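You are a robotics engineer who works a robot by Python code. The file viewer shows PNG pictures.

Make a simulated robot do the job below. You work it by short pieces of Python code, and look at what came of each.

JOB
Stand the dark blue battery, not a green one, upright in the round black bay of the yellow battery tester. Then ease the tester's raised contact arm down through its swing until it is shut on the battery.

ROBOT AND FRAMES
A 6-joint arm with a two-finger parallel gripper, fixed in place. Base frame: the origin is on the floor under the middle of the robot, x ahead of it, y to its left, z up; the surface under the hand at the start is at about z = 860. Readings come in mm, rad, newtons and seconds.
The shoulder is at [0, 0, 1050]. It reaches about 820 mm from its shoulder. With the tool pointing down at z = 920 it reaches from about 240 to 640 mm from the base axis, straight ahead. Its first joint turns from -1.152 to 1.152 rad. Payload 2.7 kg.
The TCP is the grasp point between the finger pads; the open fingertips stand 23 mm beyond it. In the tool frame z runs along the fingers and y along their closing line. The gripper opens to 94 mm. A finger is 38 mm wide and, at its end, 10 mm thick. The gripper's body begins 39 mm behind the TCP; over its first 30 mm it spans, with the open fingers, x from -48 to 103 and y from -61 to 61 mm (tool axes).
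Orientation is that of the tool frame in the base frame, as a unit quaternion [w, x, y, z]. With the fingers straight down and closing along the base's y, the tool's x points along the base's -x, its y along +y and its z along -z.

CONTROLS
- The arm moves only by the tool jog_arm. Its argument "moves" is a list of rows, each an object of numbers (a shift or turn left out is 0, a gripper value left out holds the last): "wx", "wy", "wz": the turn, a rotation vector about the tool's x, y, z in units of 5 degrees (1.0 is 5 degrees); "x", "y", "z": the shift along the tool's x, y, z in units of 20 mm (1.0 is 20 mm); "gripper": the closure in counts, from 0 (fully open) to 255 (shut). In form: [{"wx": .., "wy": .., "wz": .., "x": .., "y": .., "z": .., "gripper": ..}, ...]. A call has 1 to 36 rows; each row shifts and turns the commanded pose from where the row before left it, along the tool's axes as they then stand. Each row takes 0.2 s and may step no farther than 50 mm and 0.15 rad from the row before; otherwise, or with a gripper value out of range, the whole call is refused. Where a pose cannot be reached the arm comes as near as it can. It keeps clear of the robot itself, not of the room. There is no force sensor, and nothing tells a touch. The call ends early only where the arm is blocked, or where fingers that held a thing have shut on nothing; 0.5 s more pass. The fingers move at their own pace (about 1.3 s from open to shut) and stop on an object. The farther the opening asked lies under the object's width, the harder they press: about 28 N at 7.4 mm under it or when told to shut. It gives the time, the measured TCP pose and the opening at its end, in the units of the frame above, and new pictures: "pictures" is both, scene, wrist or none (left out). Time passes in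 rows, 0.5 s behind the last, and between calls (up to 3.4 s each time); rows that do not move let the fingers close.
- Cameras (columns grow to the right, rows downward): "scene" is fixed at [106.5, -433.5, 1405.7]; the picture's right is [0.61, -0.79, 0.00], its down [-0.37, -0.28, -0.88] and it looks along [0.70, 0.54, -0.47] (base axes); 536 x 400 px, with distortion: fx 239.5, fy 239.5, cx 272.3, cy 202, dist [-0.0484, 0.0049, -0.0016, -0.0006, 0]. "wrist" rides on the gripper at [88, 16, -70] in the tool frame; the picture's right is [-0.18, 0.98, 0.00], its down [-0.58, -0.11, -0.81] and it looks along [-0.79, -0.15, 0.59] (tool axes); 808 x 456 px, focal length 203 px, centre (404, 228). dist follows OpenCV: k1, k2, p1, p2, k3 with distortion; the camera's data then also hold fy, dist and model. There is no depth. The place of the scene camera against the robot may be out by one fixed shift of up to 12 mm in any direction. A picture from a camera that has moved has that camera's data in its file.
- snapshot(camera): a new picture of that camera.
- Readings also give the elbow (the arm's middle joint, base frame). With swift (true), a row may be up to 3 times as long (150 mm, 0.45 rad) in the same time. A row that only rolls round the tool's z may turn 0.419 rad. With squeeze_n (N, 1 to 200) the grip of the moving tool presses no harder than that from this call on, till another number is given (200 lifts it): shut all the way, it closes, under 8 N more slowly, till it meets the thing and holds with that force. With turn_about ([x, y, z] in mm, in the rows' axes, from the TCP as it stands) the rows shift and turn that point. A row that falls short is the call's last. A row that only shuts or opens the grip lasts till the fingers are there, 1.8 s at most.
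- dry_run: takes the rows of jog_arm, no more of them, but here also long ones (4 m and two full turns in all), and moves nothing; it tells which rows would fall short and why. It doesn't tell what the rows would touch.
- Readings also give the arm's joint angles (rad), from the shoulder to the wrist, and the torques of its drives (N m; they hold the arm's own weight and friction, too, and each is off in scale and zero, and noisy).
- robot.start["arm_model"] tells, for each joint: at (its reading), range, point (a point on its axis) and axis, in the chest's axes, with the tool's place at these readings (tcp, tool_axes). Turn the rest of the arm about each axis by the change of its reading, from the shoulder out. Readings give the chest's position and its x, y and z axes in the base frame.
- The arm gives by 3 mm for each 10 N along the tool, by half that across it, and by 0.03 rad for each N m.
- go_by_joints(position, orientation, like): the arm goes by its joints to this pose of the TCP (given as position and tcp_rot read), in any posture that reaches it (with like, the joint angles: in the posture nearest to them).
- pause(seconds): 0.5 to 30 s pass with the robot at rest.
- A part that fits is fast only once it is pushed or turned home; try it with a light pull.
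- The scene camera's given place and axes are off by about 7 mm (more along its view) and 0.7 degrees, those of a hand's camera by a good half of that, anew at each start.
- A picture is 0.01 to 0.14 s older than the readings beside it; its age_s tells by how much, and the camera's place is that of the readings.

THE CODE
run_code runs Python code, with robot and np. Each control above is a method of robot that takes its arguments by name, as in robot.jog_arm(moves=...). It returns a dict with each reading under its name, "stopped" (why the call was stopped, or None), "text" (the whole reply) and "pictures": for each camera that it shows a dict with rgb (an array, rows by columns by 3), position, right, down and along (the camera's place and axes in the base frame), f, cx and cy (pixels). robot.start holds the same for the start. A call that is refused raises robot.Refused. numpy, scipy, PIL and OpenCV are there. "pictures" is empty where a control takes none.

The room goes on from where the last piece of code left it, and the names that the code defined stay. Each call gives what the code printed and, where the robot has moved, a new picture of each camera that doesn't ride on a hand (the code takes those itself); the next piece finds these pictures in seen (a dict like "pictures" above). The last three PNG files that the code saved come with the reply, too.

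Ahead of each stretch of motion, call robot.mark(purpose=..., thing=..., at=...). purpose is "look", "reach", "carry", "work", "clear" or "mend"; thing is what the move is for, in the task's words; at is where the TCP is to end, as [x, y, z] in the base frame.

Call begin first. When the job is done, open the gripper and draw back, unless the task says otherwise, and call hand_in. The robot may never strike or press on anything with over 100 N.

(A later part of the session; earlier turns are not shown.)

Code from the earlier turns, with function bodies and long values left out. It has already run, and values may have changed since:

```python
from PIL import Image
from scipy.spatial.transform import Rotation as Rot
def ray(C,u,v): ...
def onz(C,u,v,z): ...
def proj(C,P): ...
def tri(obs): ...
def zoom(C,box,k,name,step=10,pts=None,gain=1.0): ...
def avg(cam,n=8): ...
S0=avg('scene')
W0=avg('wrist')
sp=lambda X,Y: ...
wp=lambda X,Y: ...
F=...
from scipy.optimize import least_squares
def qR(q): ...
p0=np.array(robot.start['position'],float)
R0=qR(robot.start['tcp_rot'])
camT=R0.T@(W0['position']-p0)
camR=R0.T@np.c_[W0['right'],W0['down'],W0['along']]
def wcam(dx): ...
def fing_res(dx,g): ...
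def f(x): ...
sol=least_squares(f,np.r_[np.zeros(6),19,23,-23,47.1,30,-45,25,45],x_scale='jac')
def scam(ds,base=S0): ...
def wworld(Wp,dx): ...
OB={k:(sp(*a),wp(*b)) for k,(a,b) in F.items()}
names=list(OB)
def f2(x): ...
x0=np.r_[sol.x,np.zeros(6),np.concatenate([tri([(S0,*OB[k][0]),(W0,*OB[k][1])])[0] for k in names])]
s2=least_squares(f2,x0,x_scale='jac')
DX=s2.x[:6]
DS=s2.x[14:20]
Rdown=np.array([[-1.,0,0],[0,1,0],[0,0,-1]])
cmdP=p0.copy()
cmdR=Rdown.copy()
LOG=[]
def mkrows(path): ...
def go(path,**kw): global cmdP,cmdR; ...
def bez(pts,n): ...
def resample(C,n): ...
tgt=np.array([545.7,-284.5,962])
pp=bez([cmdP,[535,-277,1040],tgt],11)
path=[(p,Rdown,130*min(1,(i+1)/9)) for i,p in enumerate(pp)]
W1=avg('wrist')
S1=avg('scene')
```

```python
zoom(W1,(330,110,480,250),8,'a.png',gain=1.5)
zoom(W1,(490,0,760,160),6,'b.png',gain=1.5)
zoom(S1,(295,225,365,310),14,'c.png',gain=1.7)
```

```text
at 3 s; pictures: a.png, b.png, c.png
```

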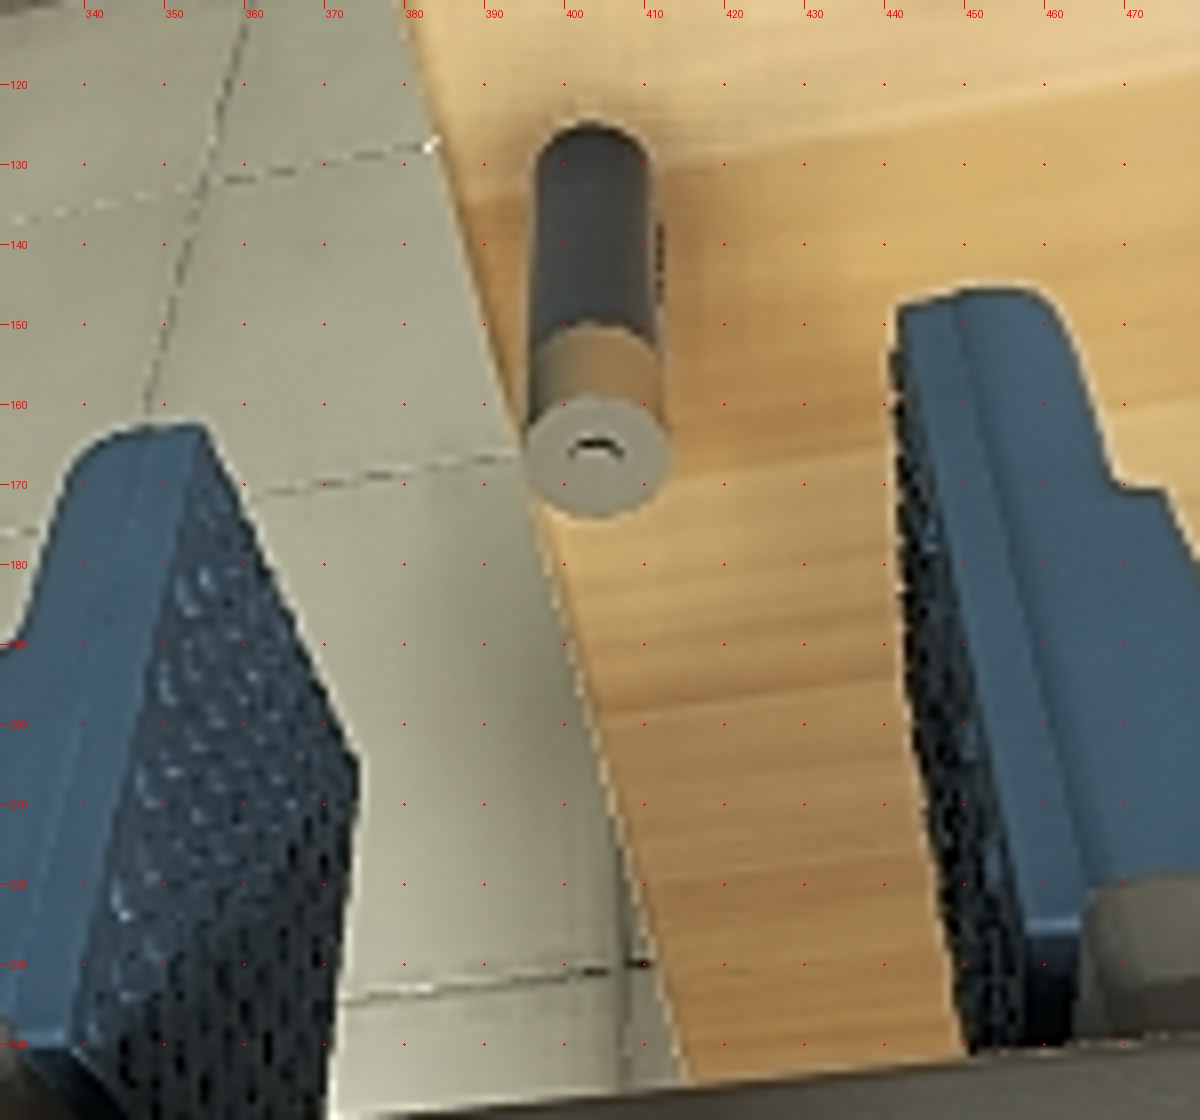

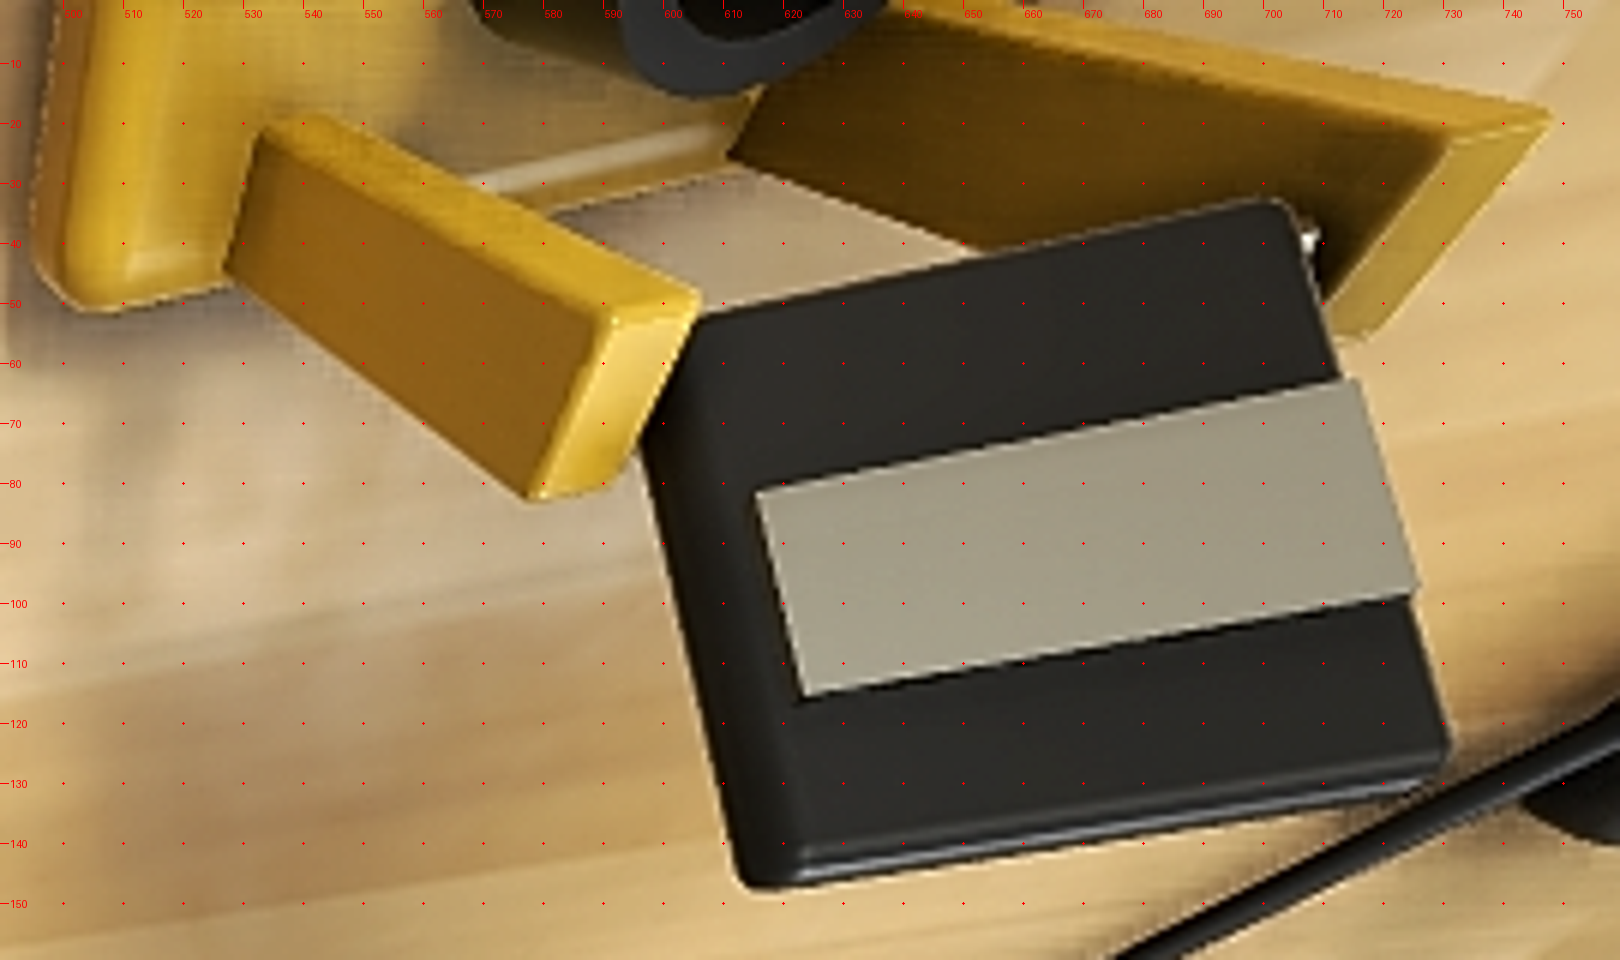

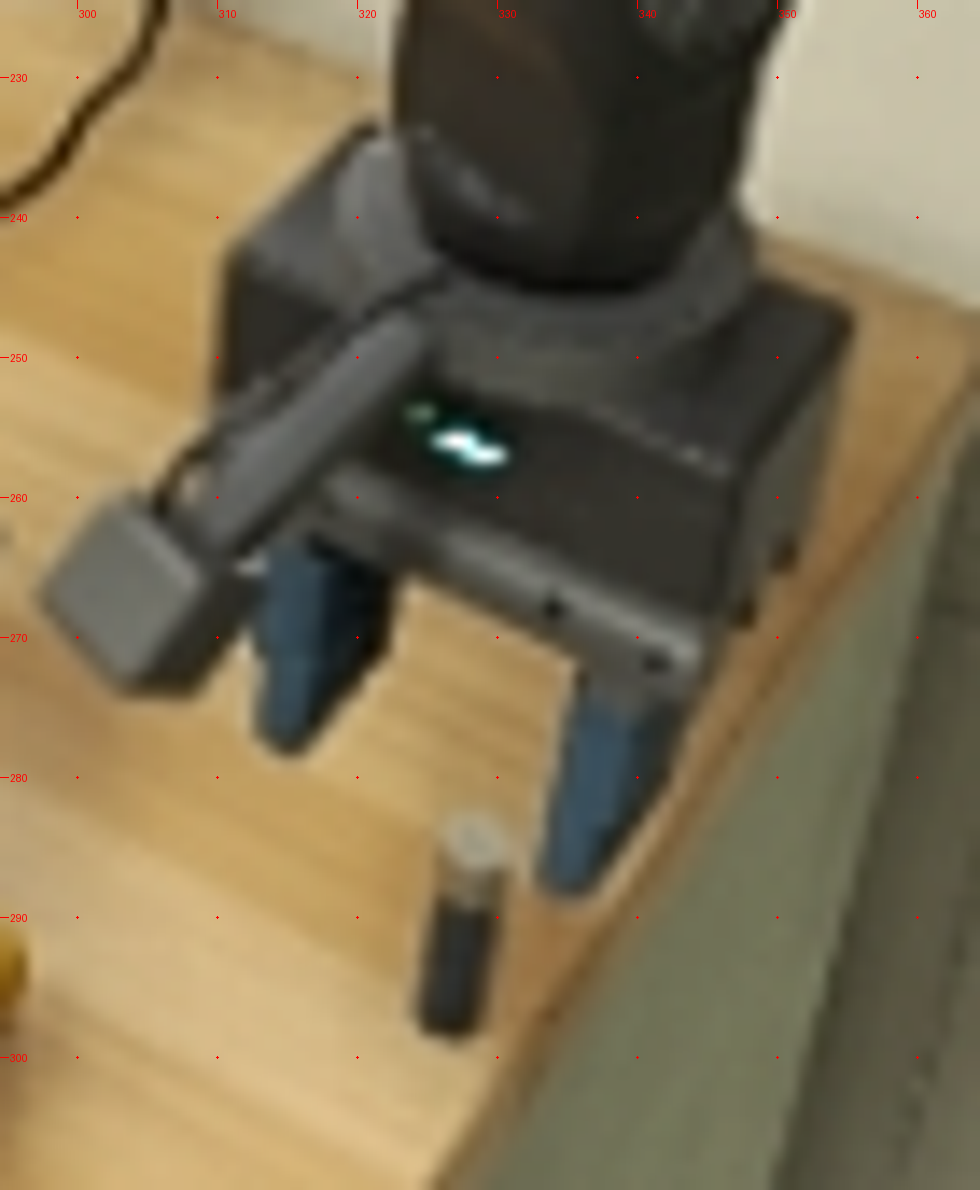

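```python
VIEWS={'W0':W0,'W1':W1}
OBS={k:{'S':(v[0],1.2 if k in('rootL','rootR','postRbot','postLtop','postRtop') else .5),'W0':(v[1],1.2 if k in('rootL','rootR','postRbot') else .5)} for k,v in OB.items()}
for k,uv,s in [('battop',(404,166.7),.4),('batbot',(403.5,131.6),.6),('st1',(726,97.8),.5),('st2',(623.5,115.3),.5),('st3',(615.3,81.5),.5),('st4',(715.8,62.2),.5),('postRtop',(591.3,66.5),1),('postLtop',(724.5,39.5),1.5)]:
    OBS[k]['W1']=(uv,s)
OBS['pin']={'W0':((443.9,138.2),.7),'W1':((707.5,39.5),1)}
SCR={'W0':[(-1,'b',(285.4,224.4)),(-1,'a',(277.3,221.2)),(1,'a',(259.7,213.8)),(1,'b',(253,211.1))],'W1':[(-1,'b',(341.3,271.8)),(-1,'a',(334,268))]}
camT=np.array([88.3,16.2,-69.6])
def toolpose(Wp,e):
    Rc=np.c_[Wp['right'],Wp['down'],Wp['along']]; Rt=Rc@camR.T; pt=Wp['position']-Rt@camT
    return pt+e[:3],Rot.from_rotvec(e[3:]).as_matrix()@Rt
def wview(Wp,dx,e=np.zeros(6)):
    pt,Rt=toolpose(Wp,e); C=wcam(dx); D=dict(C); D['position']=pt+Rt@C['position']
    for k in ('right','down','along'): D[k]=Rt@C[k]
    D['rgb']=Wp['rgb']; return D
def BA(extra=None,init={}):
    global DX,DS,PT,EV,G
    names=list(OBS); vn=list(VIEWS); nv=len(vn)
    def f(x):
        dx=x[:6];g=x[6:14];ds=x[14:20];y2=x[20];E=dict(zip(vn,x[21:21+6*nv].reshape(-1,6)));P=dict(zip(names,x[21+6*nv:].reshape(-1,3)))
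        C={v:wview(VIEWS[v],dx,E[v]) for v in vn};C['S']=scam(ds); r=fing_res(dx,g)
        hw,zt,zr,yy,sx,sz,a,b=g; Cw=wcam(dx)
        for Pt,uv in [((hw,-y2,zt),(354.7,162.2)),((-hw,-y2,zt),(374.6,205.5)),((hw,-y2,zr),(338.5,239.5)),((hw,y2,zt),(441.7,147.6)),((hw,y2,zr),(457.7,225.3))]:
            r+=list((proj(Cw,Pt)-uv)/.6)
        r+=[(y2-23.5)/.4]
        r+=list(dx[:3]/4)+list(dx[3:]/.007)+list(ds[:3]/8)+list(ds[3:]/.01)
        for v in vn:
            r+=list(E[v][:3]/.7)+list(E[v][3:]/.002)
            pt,Rt=toolpose(VIEWS[v],E[v])
            for sg,ab,uv in SCR.get(v,[]): r+=list((proj(C['S'],pt+Rt@np.array([sx,sg*(a if ab=='a' else b),sz]))-uv)/.4)
        for k in names:
            for v,(uv,s) in OBS[k].items(): r+=list((proj(C[v],P[k])-uv)/s)
        r+=[(P['d1'][2]-P[k][2])/.3 for k in('d2','d3','d4')]+[(P['tipL'][2]-P['tipR'][2])/.3,(P['st1'][2]-P['st2'][2])/.2,(P['st3'][2]-P['st4'][2])/.2]
        r+=list((P['battop']-P['batbot'])[:2]/.3)+[(P['corner'][2]-P['batbot'][2])/1,(P['batbot'][2]-860)/8]
        if extra: r+=extra(P,C)
        return np.array(r)
    x0=np.r_[DX,s2.x[6:14],DS,23.5,np.zeros(6*nv),np.concatenate([tri([((scam(DS) if v=='S' else wview(VIEWS[v],DX)),*uv) for v,(uv,s) in OBS[k].items()])[0] for k in names])]
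    s=least_squares(f,x0,x_scale='jac'); x=s.x
    DX=x[:6];G=x[6:14];DS=x[14:20];EV=dict(zip(vn,x[21:21+6*nv].reshape(-1,6)));PT=dict(zip(names,x[21+6*nv:].reshape(-1,3)))
    print(x[:21].round(4)); print('rms',np.sqrt(np.mean(s.fun**2)),'max',np.abs(s.fun).max())
    for v in vn: print(v,EV[v].round(4),toolpose(VIEWS[v],EV[v])[0].round(1))
    for k in names: print(k,PT[k].round(1))
BA()
C1=wview(W1,DX,EV['W1'])
print('dia',np.linalg.norm(onz(C1,395,167,PT['battop'][2])-onz(C1,413.2,166.3,PT['battop'][2])))
for uv in [(591,52),(606,48.5),(577.5,82.5),(591,80.5),(732,22.5),(748.5,18.5),(717,56)]: print(onz(C1,*uv,PT['postRtop'][2]).round(1))
```

```text
[ -6.0651  -1.4231  -2.4621  -0.0043  -0.0058  -0.0043  18.7989  23.0951 -27.2624  47.2434  26.3041 -46.8876  21.3307  38.8646  -6.655  -11.6233   1.9725
  -0.008    0.0011   0.007   23.6865]
rms 0.4674098522383876 max 3.0367746713497943
W0 [ 0.061  -0.1453 -0.123  -0.0001  0.0001 -0.0002] [ 426.8 -204.  1120.6]
W1 [-0.0101  0.2343  0.1035  0.      0.     -0.0004] [ 545.4 -284.8  962.2]
baytop [ 484.5 -179.9  902.5]
battop [ 557.3 -286.3  909.2]
batbot [ 557.3 -286.3  860.6]
tipL [ 522.1 -161.8  963.3]
tipR [ 522.4 -197.   963.3]
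d1 [ 457.8 -154.8  881.1]
d2 [ 457.6 -204.6  881. ]
d3 [ 440.  -204.3  881.1]
d4 [ 440.2 -155.5  881.1]
btn [ 422.9 -179.9  882.3]
postLtop [ 503.6 -157.5  935.2]
postRtop [ 503.7 -201.5  935.8]
st1 [ 514.  -163.9  956.2]
st2 [ 514.2 -195.5  956.2]
st3 [ 507.4 -195.3  943.8]
st4 [ 507.2 -163.4  943.8]
rootL [ 501.8 -161.8  930.7]
rootR [ 499.8 -197.1  934.2]
postRbot [ 499.4 -202.   879.6]
led [544.8  24.4 877.3]
cb2 [586.9  65.1 896.7]
cb3 [589.4 100.5 893.7]
corner [ 841.4 -301.   860.5]
pin [ 503.4 -161.5  933.5]
dia 13.512905304941
[ 498.8 -204.1  935.8]
[ 498.6 -199.1  935.8]
[ 508.8 -204.1  935.8]
[ 509.1 -198.9  935.8]
[ 498.7 -160.1  935.8]
[ 498.5 -155.6  935.8]
[ 508.9 -155.5  935.8]
at 3 s; pictures: none, as the robot has not moved
```

```python
tgt=np.array([547.6,-286.0,914.5])
robot.mark(purpose='reach',thing='dark blue battery',at=tgt.tolist())
path=[(p,Rdown,130) for p in bez([cmdP,[547.6,-286,945],tgt],5)]+[(tgt,Rdown,255)]
r=go(path,squeeze_n=20)
W2=avg('wrist');S2=avg('scene')
zoom(W2,(330,110,480,260),7,'a.png',gain=1.5)
zoom(S2,(295,235,365,320),12,'c.png',gain=1.7)
```

```text
time: 6.2
position: [547.6, -287.6, 915.7]
tcp_rot: [0.0, -0.001, 1.0, 0.001]
grip_width: 12.4
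joint angles: [0.405, 1.145, 0.0, 0.728, 0.002, 1.269, -0.407]
joint torques: [0.54, -14.96, 0.38, -7.75, -0.84, 0.03, -0.13]
elbow: [277.7, -118.1, 1155.0]
joints allow a turn about the tool's z of: [3.316, -2.618]
chest position: [-0.2, -1.3, 1050.9]
chest axes: [[1.0, 0.0, 0.0], [0.0, 1.0, 0.0], [0.0, 0.0, 1.0]]
cmd [ 547.6 -286.   914.5] err [ 0.  -1.6  1.2]
at 6 s; pictures: scene, a.png, c.png
```

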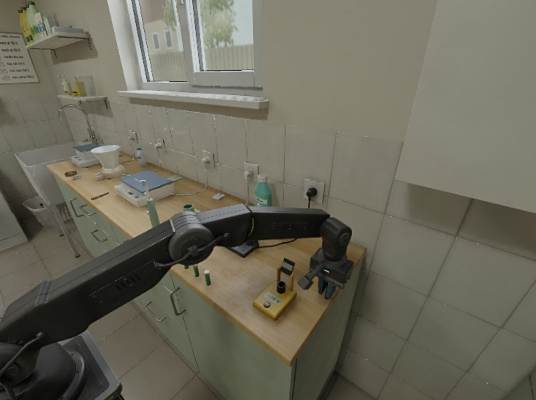

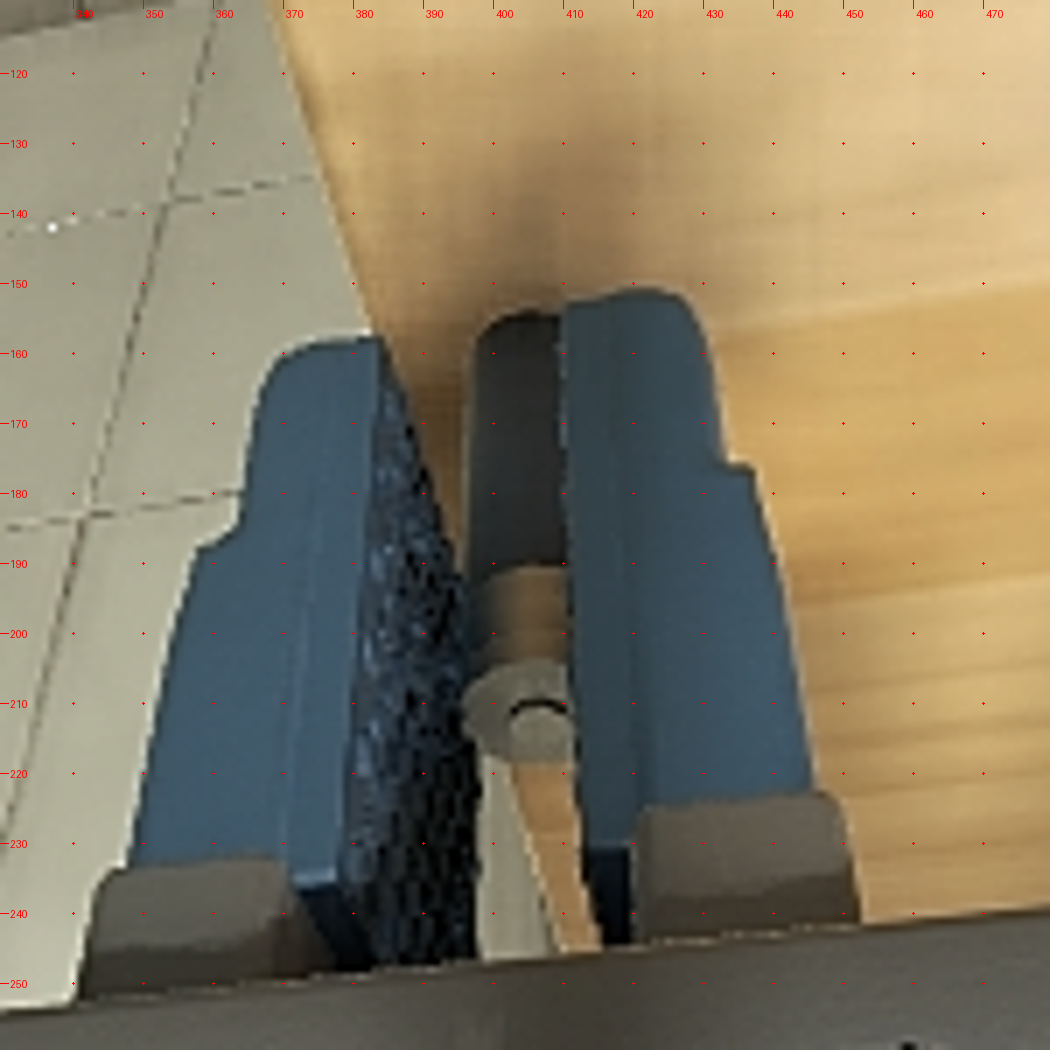

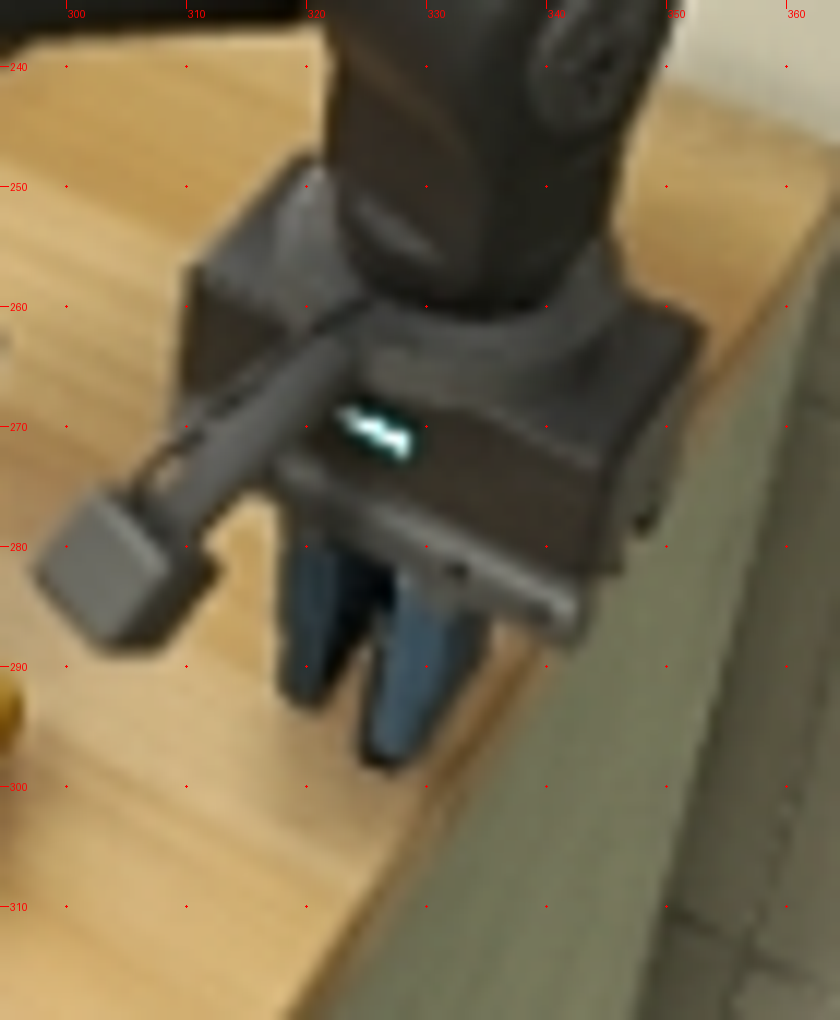

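```python
Cw=wcam(DX)
def circ(c,r,n=36): return [np.array(c)+r*np.array([np.cos(a),np.sin(a),0]) for a in np.linspace(0,2*np.pi,n,endpoint=False)]
print('top',onz(Cw,406.5,211.2,914.7-909.2),'bottom near edge',onz(Cw,405.5,154,914.7-860.6))
C2=wview(W2,DX); print(toolpose(W2,np.zeros(6))[0])
print(tri([(C2,406.5,211.2),(C1,404,166.7),(wview(W0,DX),*OB['battop'][1])]))
zoom(W2,(370,135,445,235),10,'a.png',gain=1.7,pts=[proj(Cw,p) for p in circ([-10,0,5.5],7)+circ([-10,0,54.1],7)])
tgt=np.array([474.6,-179.6,965])
ctrl=[cmdP,[547.6,-286,995],[462,-275,988],[472,-183,992],tgt]
def boxd(a0,a1,b0,b1): return np.linalg.norm(np.maximum(0,np.maximum(np.array(a0)-b1,np.array(b0)-a1)))
for p in bez(ctrl,12):
    print(p.round(0),[round(boxd(p+a0,p+a1,b0,b1),1) for a0,a1 in [([-19,-23,-23],[19,23,39]),([3,-7,-54],[17,7,0])] for b0,b1 in [([498,-205,860],[510,-155,940]),([503,-198,935],[528,-161,966])]])
```

```text
top [-7.21649109  0.50942058  5.5       ] bottom near edge [-2.20386905  1.33581639 54.1       ]
[ 547.57982136 -287.93914364  915.52009218]
(array([ 559.51563215, -287.29911626,  905.8666485 ]), [0.8, 0.7, 0.3])
[ 547. -286.  921.] [np.float64(60.8), np.float64(65.0), np.float64(84.3), np.float64(85.1)]
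[ 546. -286.  933.] [np.float64(60.0), np.float64(64.7), np.float64(83.2), np.float64(83.3)]
[ 541. -284.  948.] [np.float64(57.7), np.float64(63.4), np.float64(79.9), np.float64(81.0)]
[ 531. -281.  963.] [np.float64(52.8), np.float64(59.8), np.float64(72.8), np.float64(76.0)]
[ 516. -273.  975.] [np.float64(46.5), np.float64(51.9), np.float64(61.6), np.float64(67.9)]
[ 501. -260.  982.] [np.float64(37.4), np.float64(39.0), np.float64(48.0), np.float64(55.0)]
[ 488. -243.  985.] [np.float64(27.0), np.float64(22.1), np.float64(31.1), np.float64(38.1)]
[ 479. -224.  985.] [np.float64(22.1), np.float64(6.0), np.float64(12.6), np.float64(20.7)]
[ 475. -207.  982.] [np.float64(20.0), np.float64(9.4), np.float64(6.4), np.float64(11.6)]
[ 473. -192.  978.] [np.float64(15.8), np.float64(10.7), np.float64(7.7), np.float64(12.7)]
[ 474. -182.  971.] [np.float64(9.5), np.float64(10.1), np.float64(7.1), np.float64(12.1)]
[ 475. -180.  965.] [np.float64(4.8), np.float64(9.4), np.float64(6.4), np.float64(11.4)]
at 6 s; pictures: a.png
```

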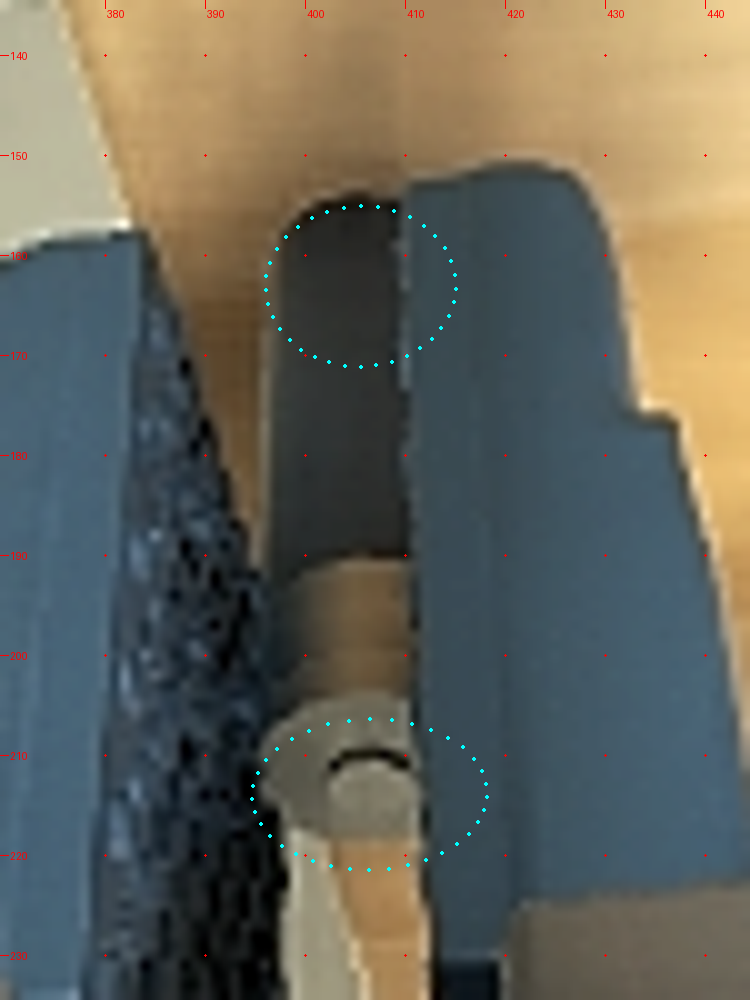

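```python
tgt=np.array([475.0,-179.6,965])
ctrl=[cmdP,[547.6,-286,995],[452,-285,985],[468,-185,992],tgt]
robot.mark(purpose='carry',thing='dark blue battery to the round black bay',at=[475,-179.6,935])
r=go([(p,Rdown,None) for p in bez(ctrl,13)])
W3=avg('wrist');S3=avg('scene')
Image.fromarray(W3['rgb']).resize((1616,912),Image.BICUBIC).save('w.png')
zoom(W3,(335,100,485,260),7,'a.png',gain=1.7)
zoom(S3,(235,225,325,325),12,'c.png',gain=1.7)
```

```text
time: 9.2
position: [476.4, -180.9, 965.2]
tcp_rot: [-0.001, -0.001, 1.0, 0.001]
grip_width: 12.4
joint angles: [0.267, 0.668, 0.0, 1.461, 0.002, 1.012, -0.269]
joint torques: [0.51, -11.41, 0.7, -6.88, -0.68, -0.11, -0.08]
elbow: [214.4, -58.8, 1283.8]
joints allow a turn about the tool's z of: [3.142, -2.618]
chest position: [-0.2, -1.3, 1050.9]
chest axes: [[1.0, 0.0, 0.0], [0.0, 1.0, 0.0], [0.0, 0.0, 1.0]]
cmd [ 475.  -179.6  965. ] err [ 1.4 -1.3  0.2]
at 9 s; pictures: scene, w.png, a.png, c.png
```

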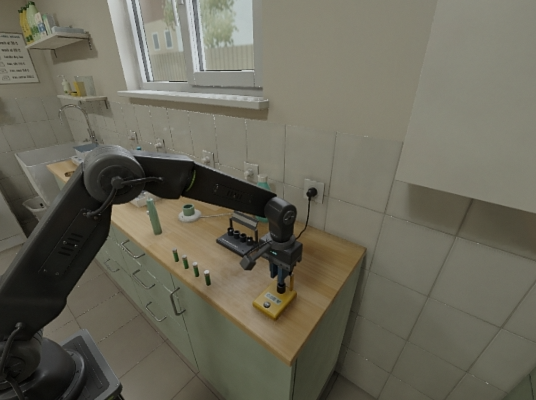

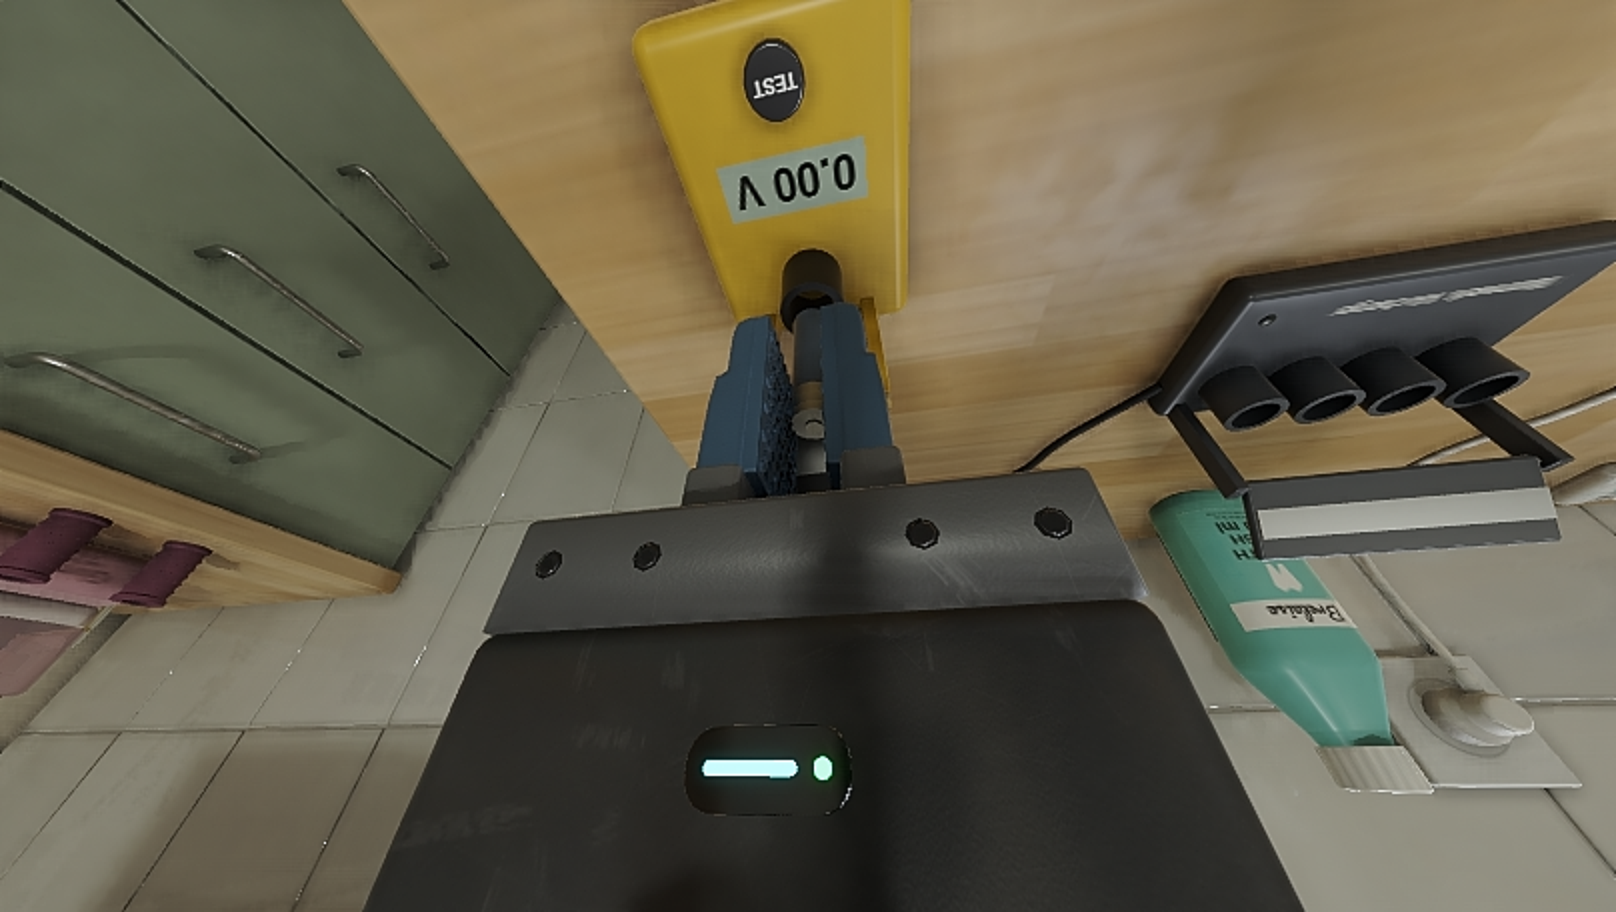

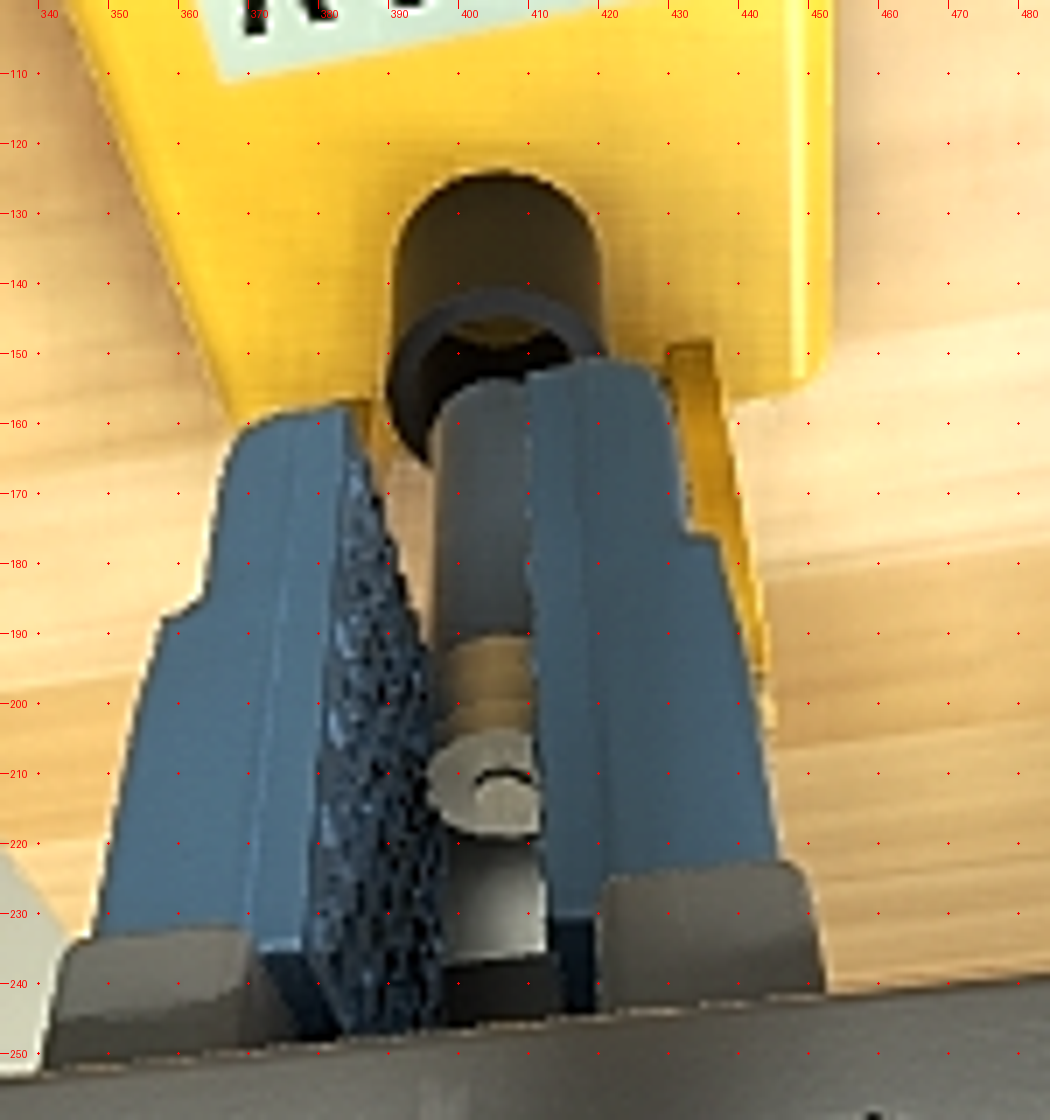

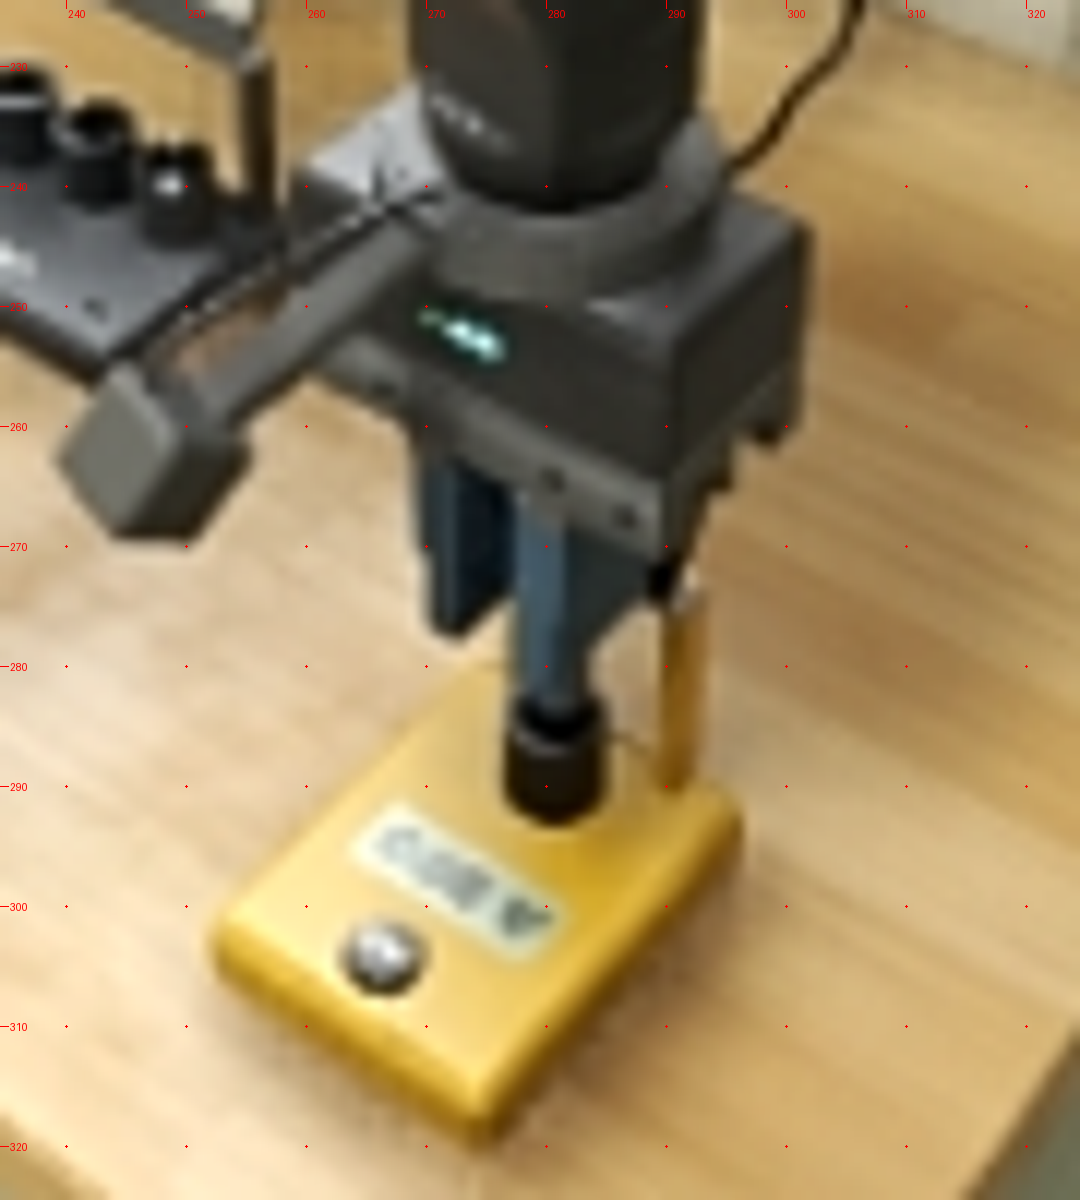

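```python
zoom(W3,(380,118,435,175),18,'a.png',gain=2.6,step=5)
zoom(W3,(350,55,445,120),12,'b.png',gain=1.2,step=5)
zoom(W0,(400,62,452,130),16,'c.png',gain=1.6,step=5)
```

```text
at 9 s; pictures: a.png, b.png, c.png
```

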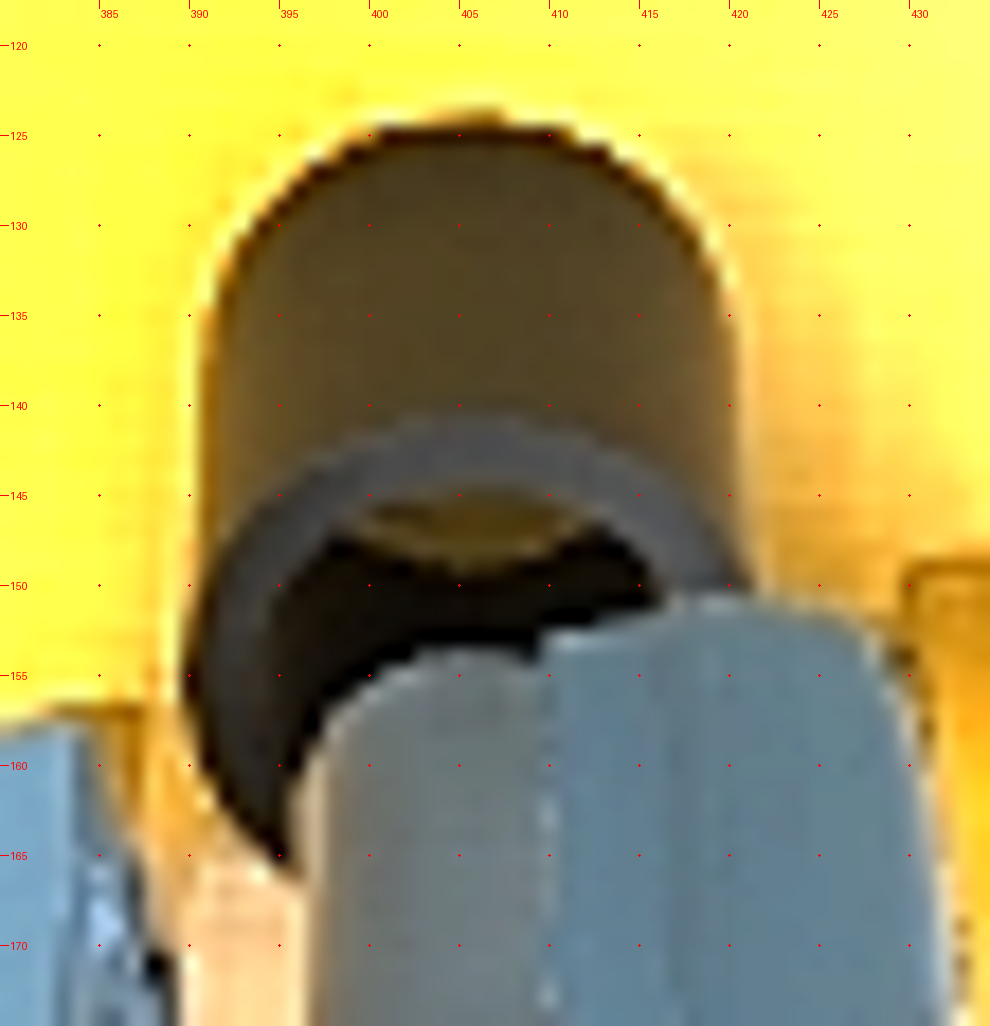

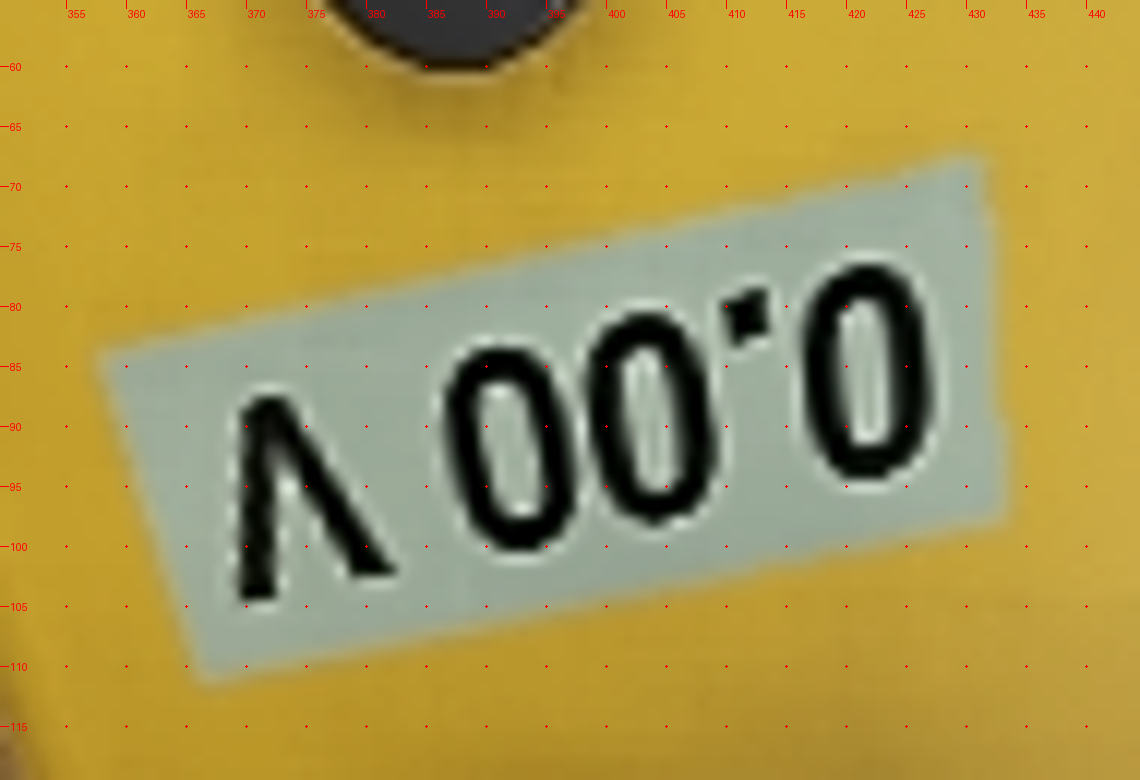

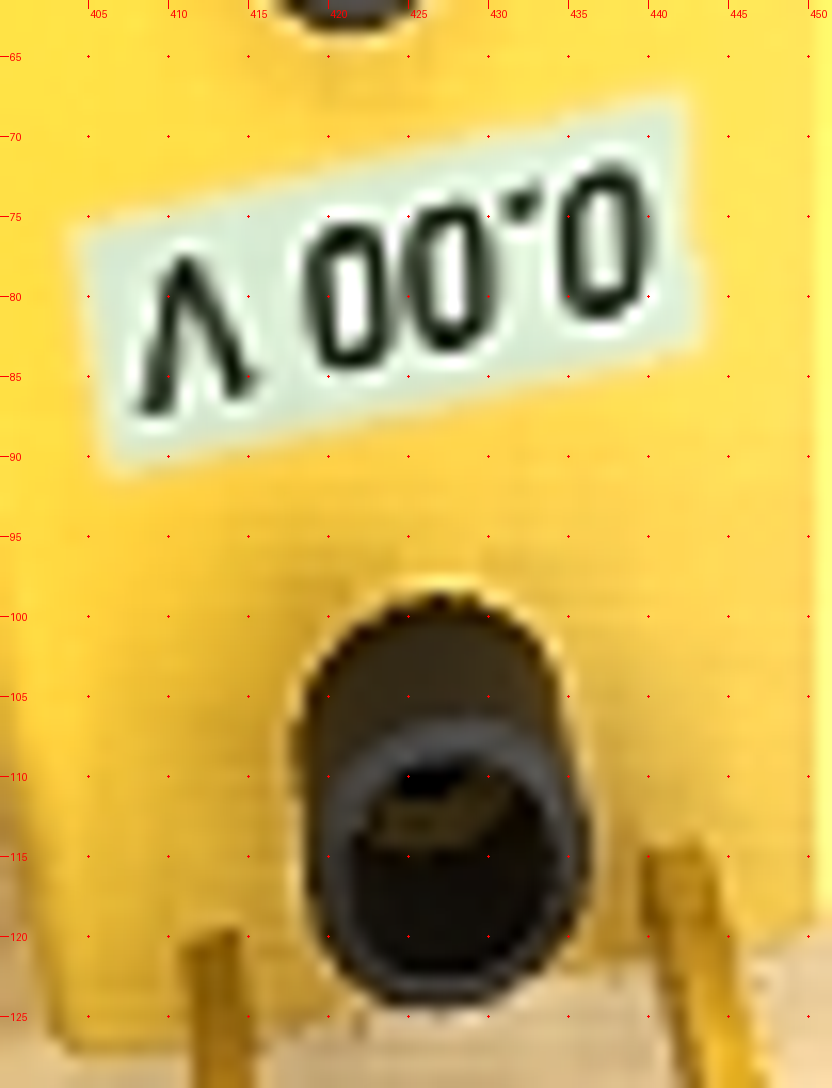

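```python
VIEWS['W2']=W2;VIEWS['W3']=W3
for k,uv,s in [('d1',(433.7,98.2),.4),('d2',(366,111.7),.4),('d3',(357.3,84),.4),('d4',(431.7,67),.4),('led',(633.2,160),.7),('cb2',(664,201.8),.7),('cb3',(701,197),.7)]: OBS[k]['W3']=(uv,s)
OBS['dot']={'W0':((432,74.3),.3),'W3':((411.7,80.8),.3)}
OBS['z1']={'W0':((437.2,76.6),.3),'W3':((421.7,85.5),.3)}
OBS['z3']={'W0':((421.4,80.1),.3),'W3':((392,91.8),.3)}
OBS['battop']['W2']=((406.5,211.3),.6)
SCR['W3']=[(-1,'b',(286.6,267.5)),(-1,'a',(280.5,264.3)),(1,'a',(266.6,256.8))]
SCR['W2']=[(-1,'a',(332.6,282))]
rim3=[(405.5,140.6),(398,142.5),(393,146.5),(389.8,153),(390.3,159),(392.5,163),(395.5,166),(413,142.3),(418,145.8),(421,150)]
in3=[(406,144.6),(399,146.3),(395,150.8),(413,146.6),(416.3,150.3)]
bot3=[(405.5,124),(398,126),(393,130.4),(391,135),(413,125.7),(418,130)]
rim0=[(428,106.2),(436.4,114),(426.5,124.6),(418.5,116.5),(421,122.5),(433.3,121.5)]
rim1=[(593,5),(596,12),(605,16),(615,14.5),(628,8.5)]
def rad(C,pts,c,z): return np.array([np.linalg.norm((onz(C,u,v,z)-c)[:2]) for u,v in pts])
def extra(P,C):
    c=P['baytop']; a=rad(C['W3'],rim3,c,c[2]);b=rad(C['W3'],bot3,c,P['d1'][2]-.4);d=rad(C['W0'],rim0,c,c[2]);e=rad(C['W1'],rim1,c,c[2]);i=rad(C['W3'],in3,c,c[2])
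    m=np.r_[a,b].mean()
    return list((a-m)/.3)+list((b-m)/.4)+list((d-m)/.5)+list((e-m)/.4)+list((i-i.mean())/.3)+[(P[k][2]-P['d1'][2])/.3 for k in('dot','z1','z3')]
BA(extra)
C3=wview(W3,DX,EV['W3']); c=PT['baytop']; print('Rout',rad(C3,rim3,c,c[2]).round(1),'Rin',rad(C3,in3,c,c[2]).round(1))
pt3,Rt3=toolpose(W3,EV['W3']); pt2,Rt2=toolpose(W2,EV['W2'])
print('bay in tool',Rt3.T@(c-pt3)); bt=Rt2.T@(PT['battop']-pt2); bb=Rt2.T@(PT['batbot']-pt2); print('bat in tool',bt,bb)
Cw=wcam(DX)
for z in (bb[2]-1,bb[2],bb[2]+1):
    pts=np.array([onz(Cw,u,v,z)[:2] for u,v in [(405.5,153.5),(401,154.6),(398,157),(396.2,161),(409,154.2)]])
    print(z,least_squares(lambda q:np.linalg.norm(pts-q,axis=1)-7.1,[-9,0]).x)
zoom(W3,(370,115,445,235),9,'a.png',gain=1.9,pts=[proj(Cw,p) for p in circ(bt,7.1)+circ(bb,7.1)+circ([bb[0],bb[1],(Rt3.T@(c-pt3))[2]],7.1)])
```

```text
[ -6.0855  -1.3827  -2.5294  -0.0039  -0.0053  -0.0043  18.7948  23.0918 -27.2962  47.2562  26.1938 -46.8843  21.3669  38.9434  -8.4768 -12.1355   2.9618
  -0.0089   0.0006   0.0055  23.6942]
rms 0.4585101202316536 max 2.9994392007721635
W0 [ 0.0639 -0.2828 -0.2808 -0.0003 -0.0004 -0.0018] [ 426.8 -204.1 1120.4]
W1 [-0.283  -0.5392  0.0921 -0.0001  0.0005 -0.    ] [ 545.2 -285.6  962.2]
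W2 [ 0.1499  0.5474  0.1811 -0.0001 -0.0001 -0.    ] [ 547.7 -287.4  915.7]
W3 [ 0.1342  0.3675 -0.0065 -0.0002  0.0001  0.0014] [ 475.7 -180.4  965. ]
baytop [ 485.5 -180.1  901.8]
battop [ 558.  -287.3  907.8]
batbot [ 558.  -287.3  858.9]
tipL [ 522.9 -162.1  962.3]
tipR [ 523.1 -197.4  962.3]
d1 [ 458.8 -155.1  878.8]
d2 [ 458.7 -205.1  878.8]
d3 [ 440.7 -205.   878.9]
d4 [ 440.5 -155.3  878.8]
btn [ 423.3 -180.1  880.8]
postLtop [ 503.4 -157.9  935. ]
postRtop [ 503.6 -202.   935.4]
st1 [ 513.8 -164.3  955.9]
st2 [ 514.1 -195.9  955.9]
st3 [ 507.2 -195.8  943.5]
st4 [ 507.  -163.9  943.5]
rootL [ 502.4 -162.   929.5]
rootR [ 500.4 -197.5  933. ]
postRbot [ 500.  -202.4  878.2]
led [546.   24.7 876. ]
cb2 [584.7  61.6 899.7]
cb3 [587.3  96.7 896.8]
corner [ 843.7 -302.5  858.9]
pin [ 503.2 -161.9  933.2]
dot [ 445.6 -169.   878.8]
z1 [ 449.5 -162.7  878.8]
z3 [ 449.6 -183.3  878.8]
Rout [12.4 12.3 12.2 12.3 12.3 12.2 12.4 12.2 12.1 12.3] Rin [9.3 9.4 9.1 9.3 9.1]
bay in tool [-9.84926637  0.26746026 63.24667787]
bat in tool [-10.25728294   0.09897473   7.94228304] [-10.22506859   0.01407698  56.8245427 ]
55.824542700272495 [-10.02625331   0.08707469]
56.824542700272495 [-10.68517665  -0.05136125]
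57.824542700272495 [-11.34398639  -0.18981899]
at 9 s; pictures: a.png
```

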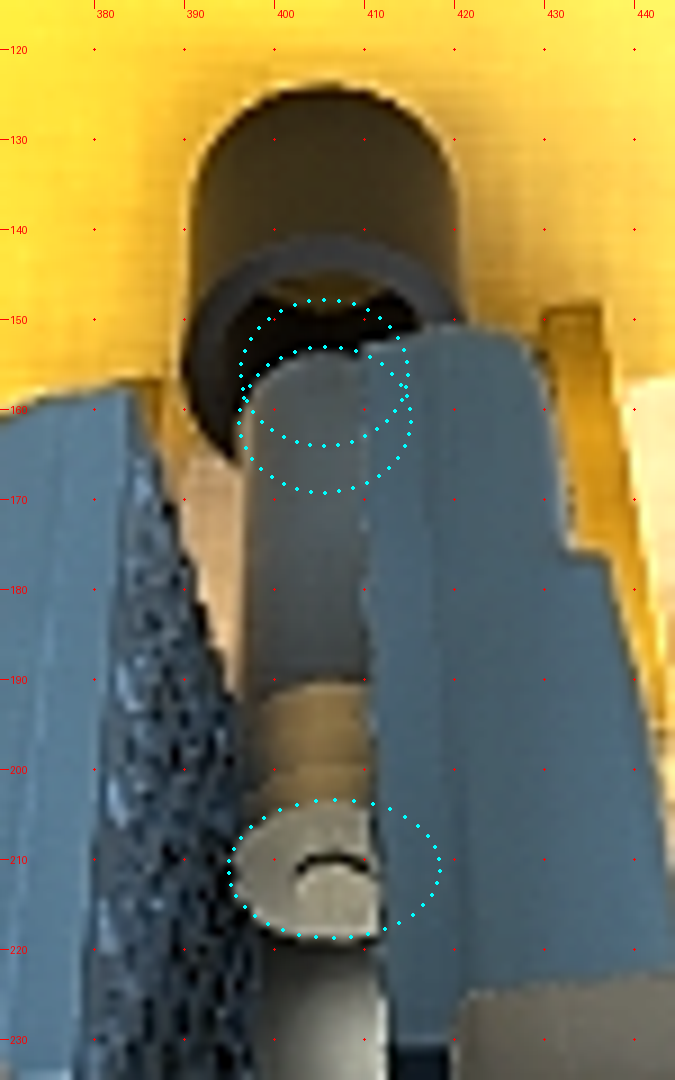

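```python
tgt=np.array([474.7,-179.4,935.2])
robot.mark(purpose='carry',thing='dark blue battery into the round black bay',at=tgt.tolist())
r=go([(p,Rdown,None) for p in bez([cmdP,[474.7,-179.4,960],tgt],7)])
W4=avg('wrist');S4=avg('scene')
zoom(W4,(335,110,485,260),7,'a.png',gain=1.7,pts=[proj(Cw,p) for p in circ(bt,7.1)])
zoom(S4,(235,225,325,325),12,'c.png',gain=1.7)
```

```text
time: 10.8
position: [473.5, -180.0, 935.8]
tcp_rot: [0.0, -0.001, 1.0, 0.001]
grip_width: 12.4
joint angles: [0.267, 0.71, 0.0, 1.491, 0.002, 0.941, -0.269]
joint torques: [0.59, -10.9, 0.46, -6.77, -0.6, -0.06, -0.11]
elbow: [222.4, -63.5, 1273.5]
joints allow a turn about the tool's z of: [3.142, -2.618]
chest position: [-0.2, -1.3, 1050.9]
chest axes: [[1.0, 0.0, 0.0], [0.0, 1.0, 0.0], [0.0, 0.0, 1.0]]
cmd [ 474.7 -179.4  935.2] err [-1.2 -0.6  0.6]
at 11 s; pictures: scene, a.png, c.png
```

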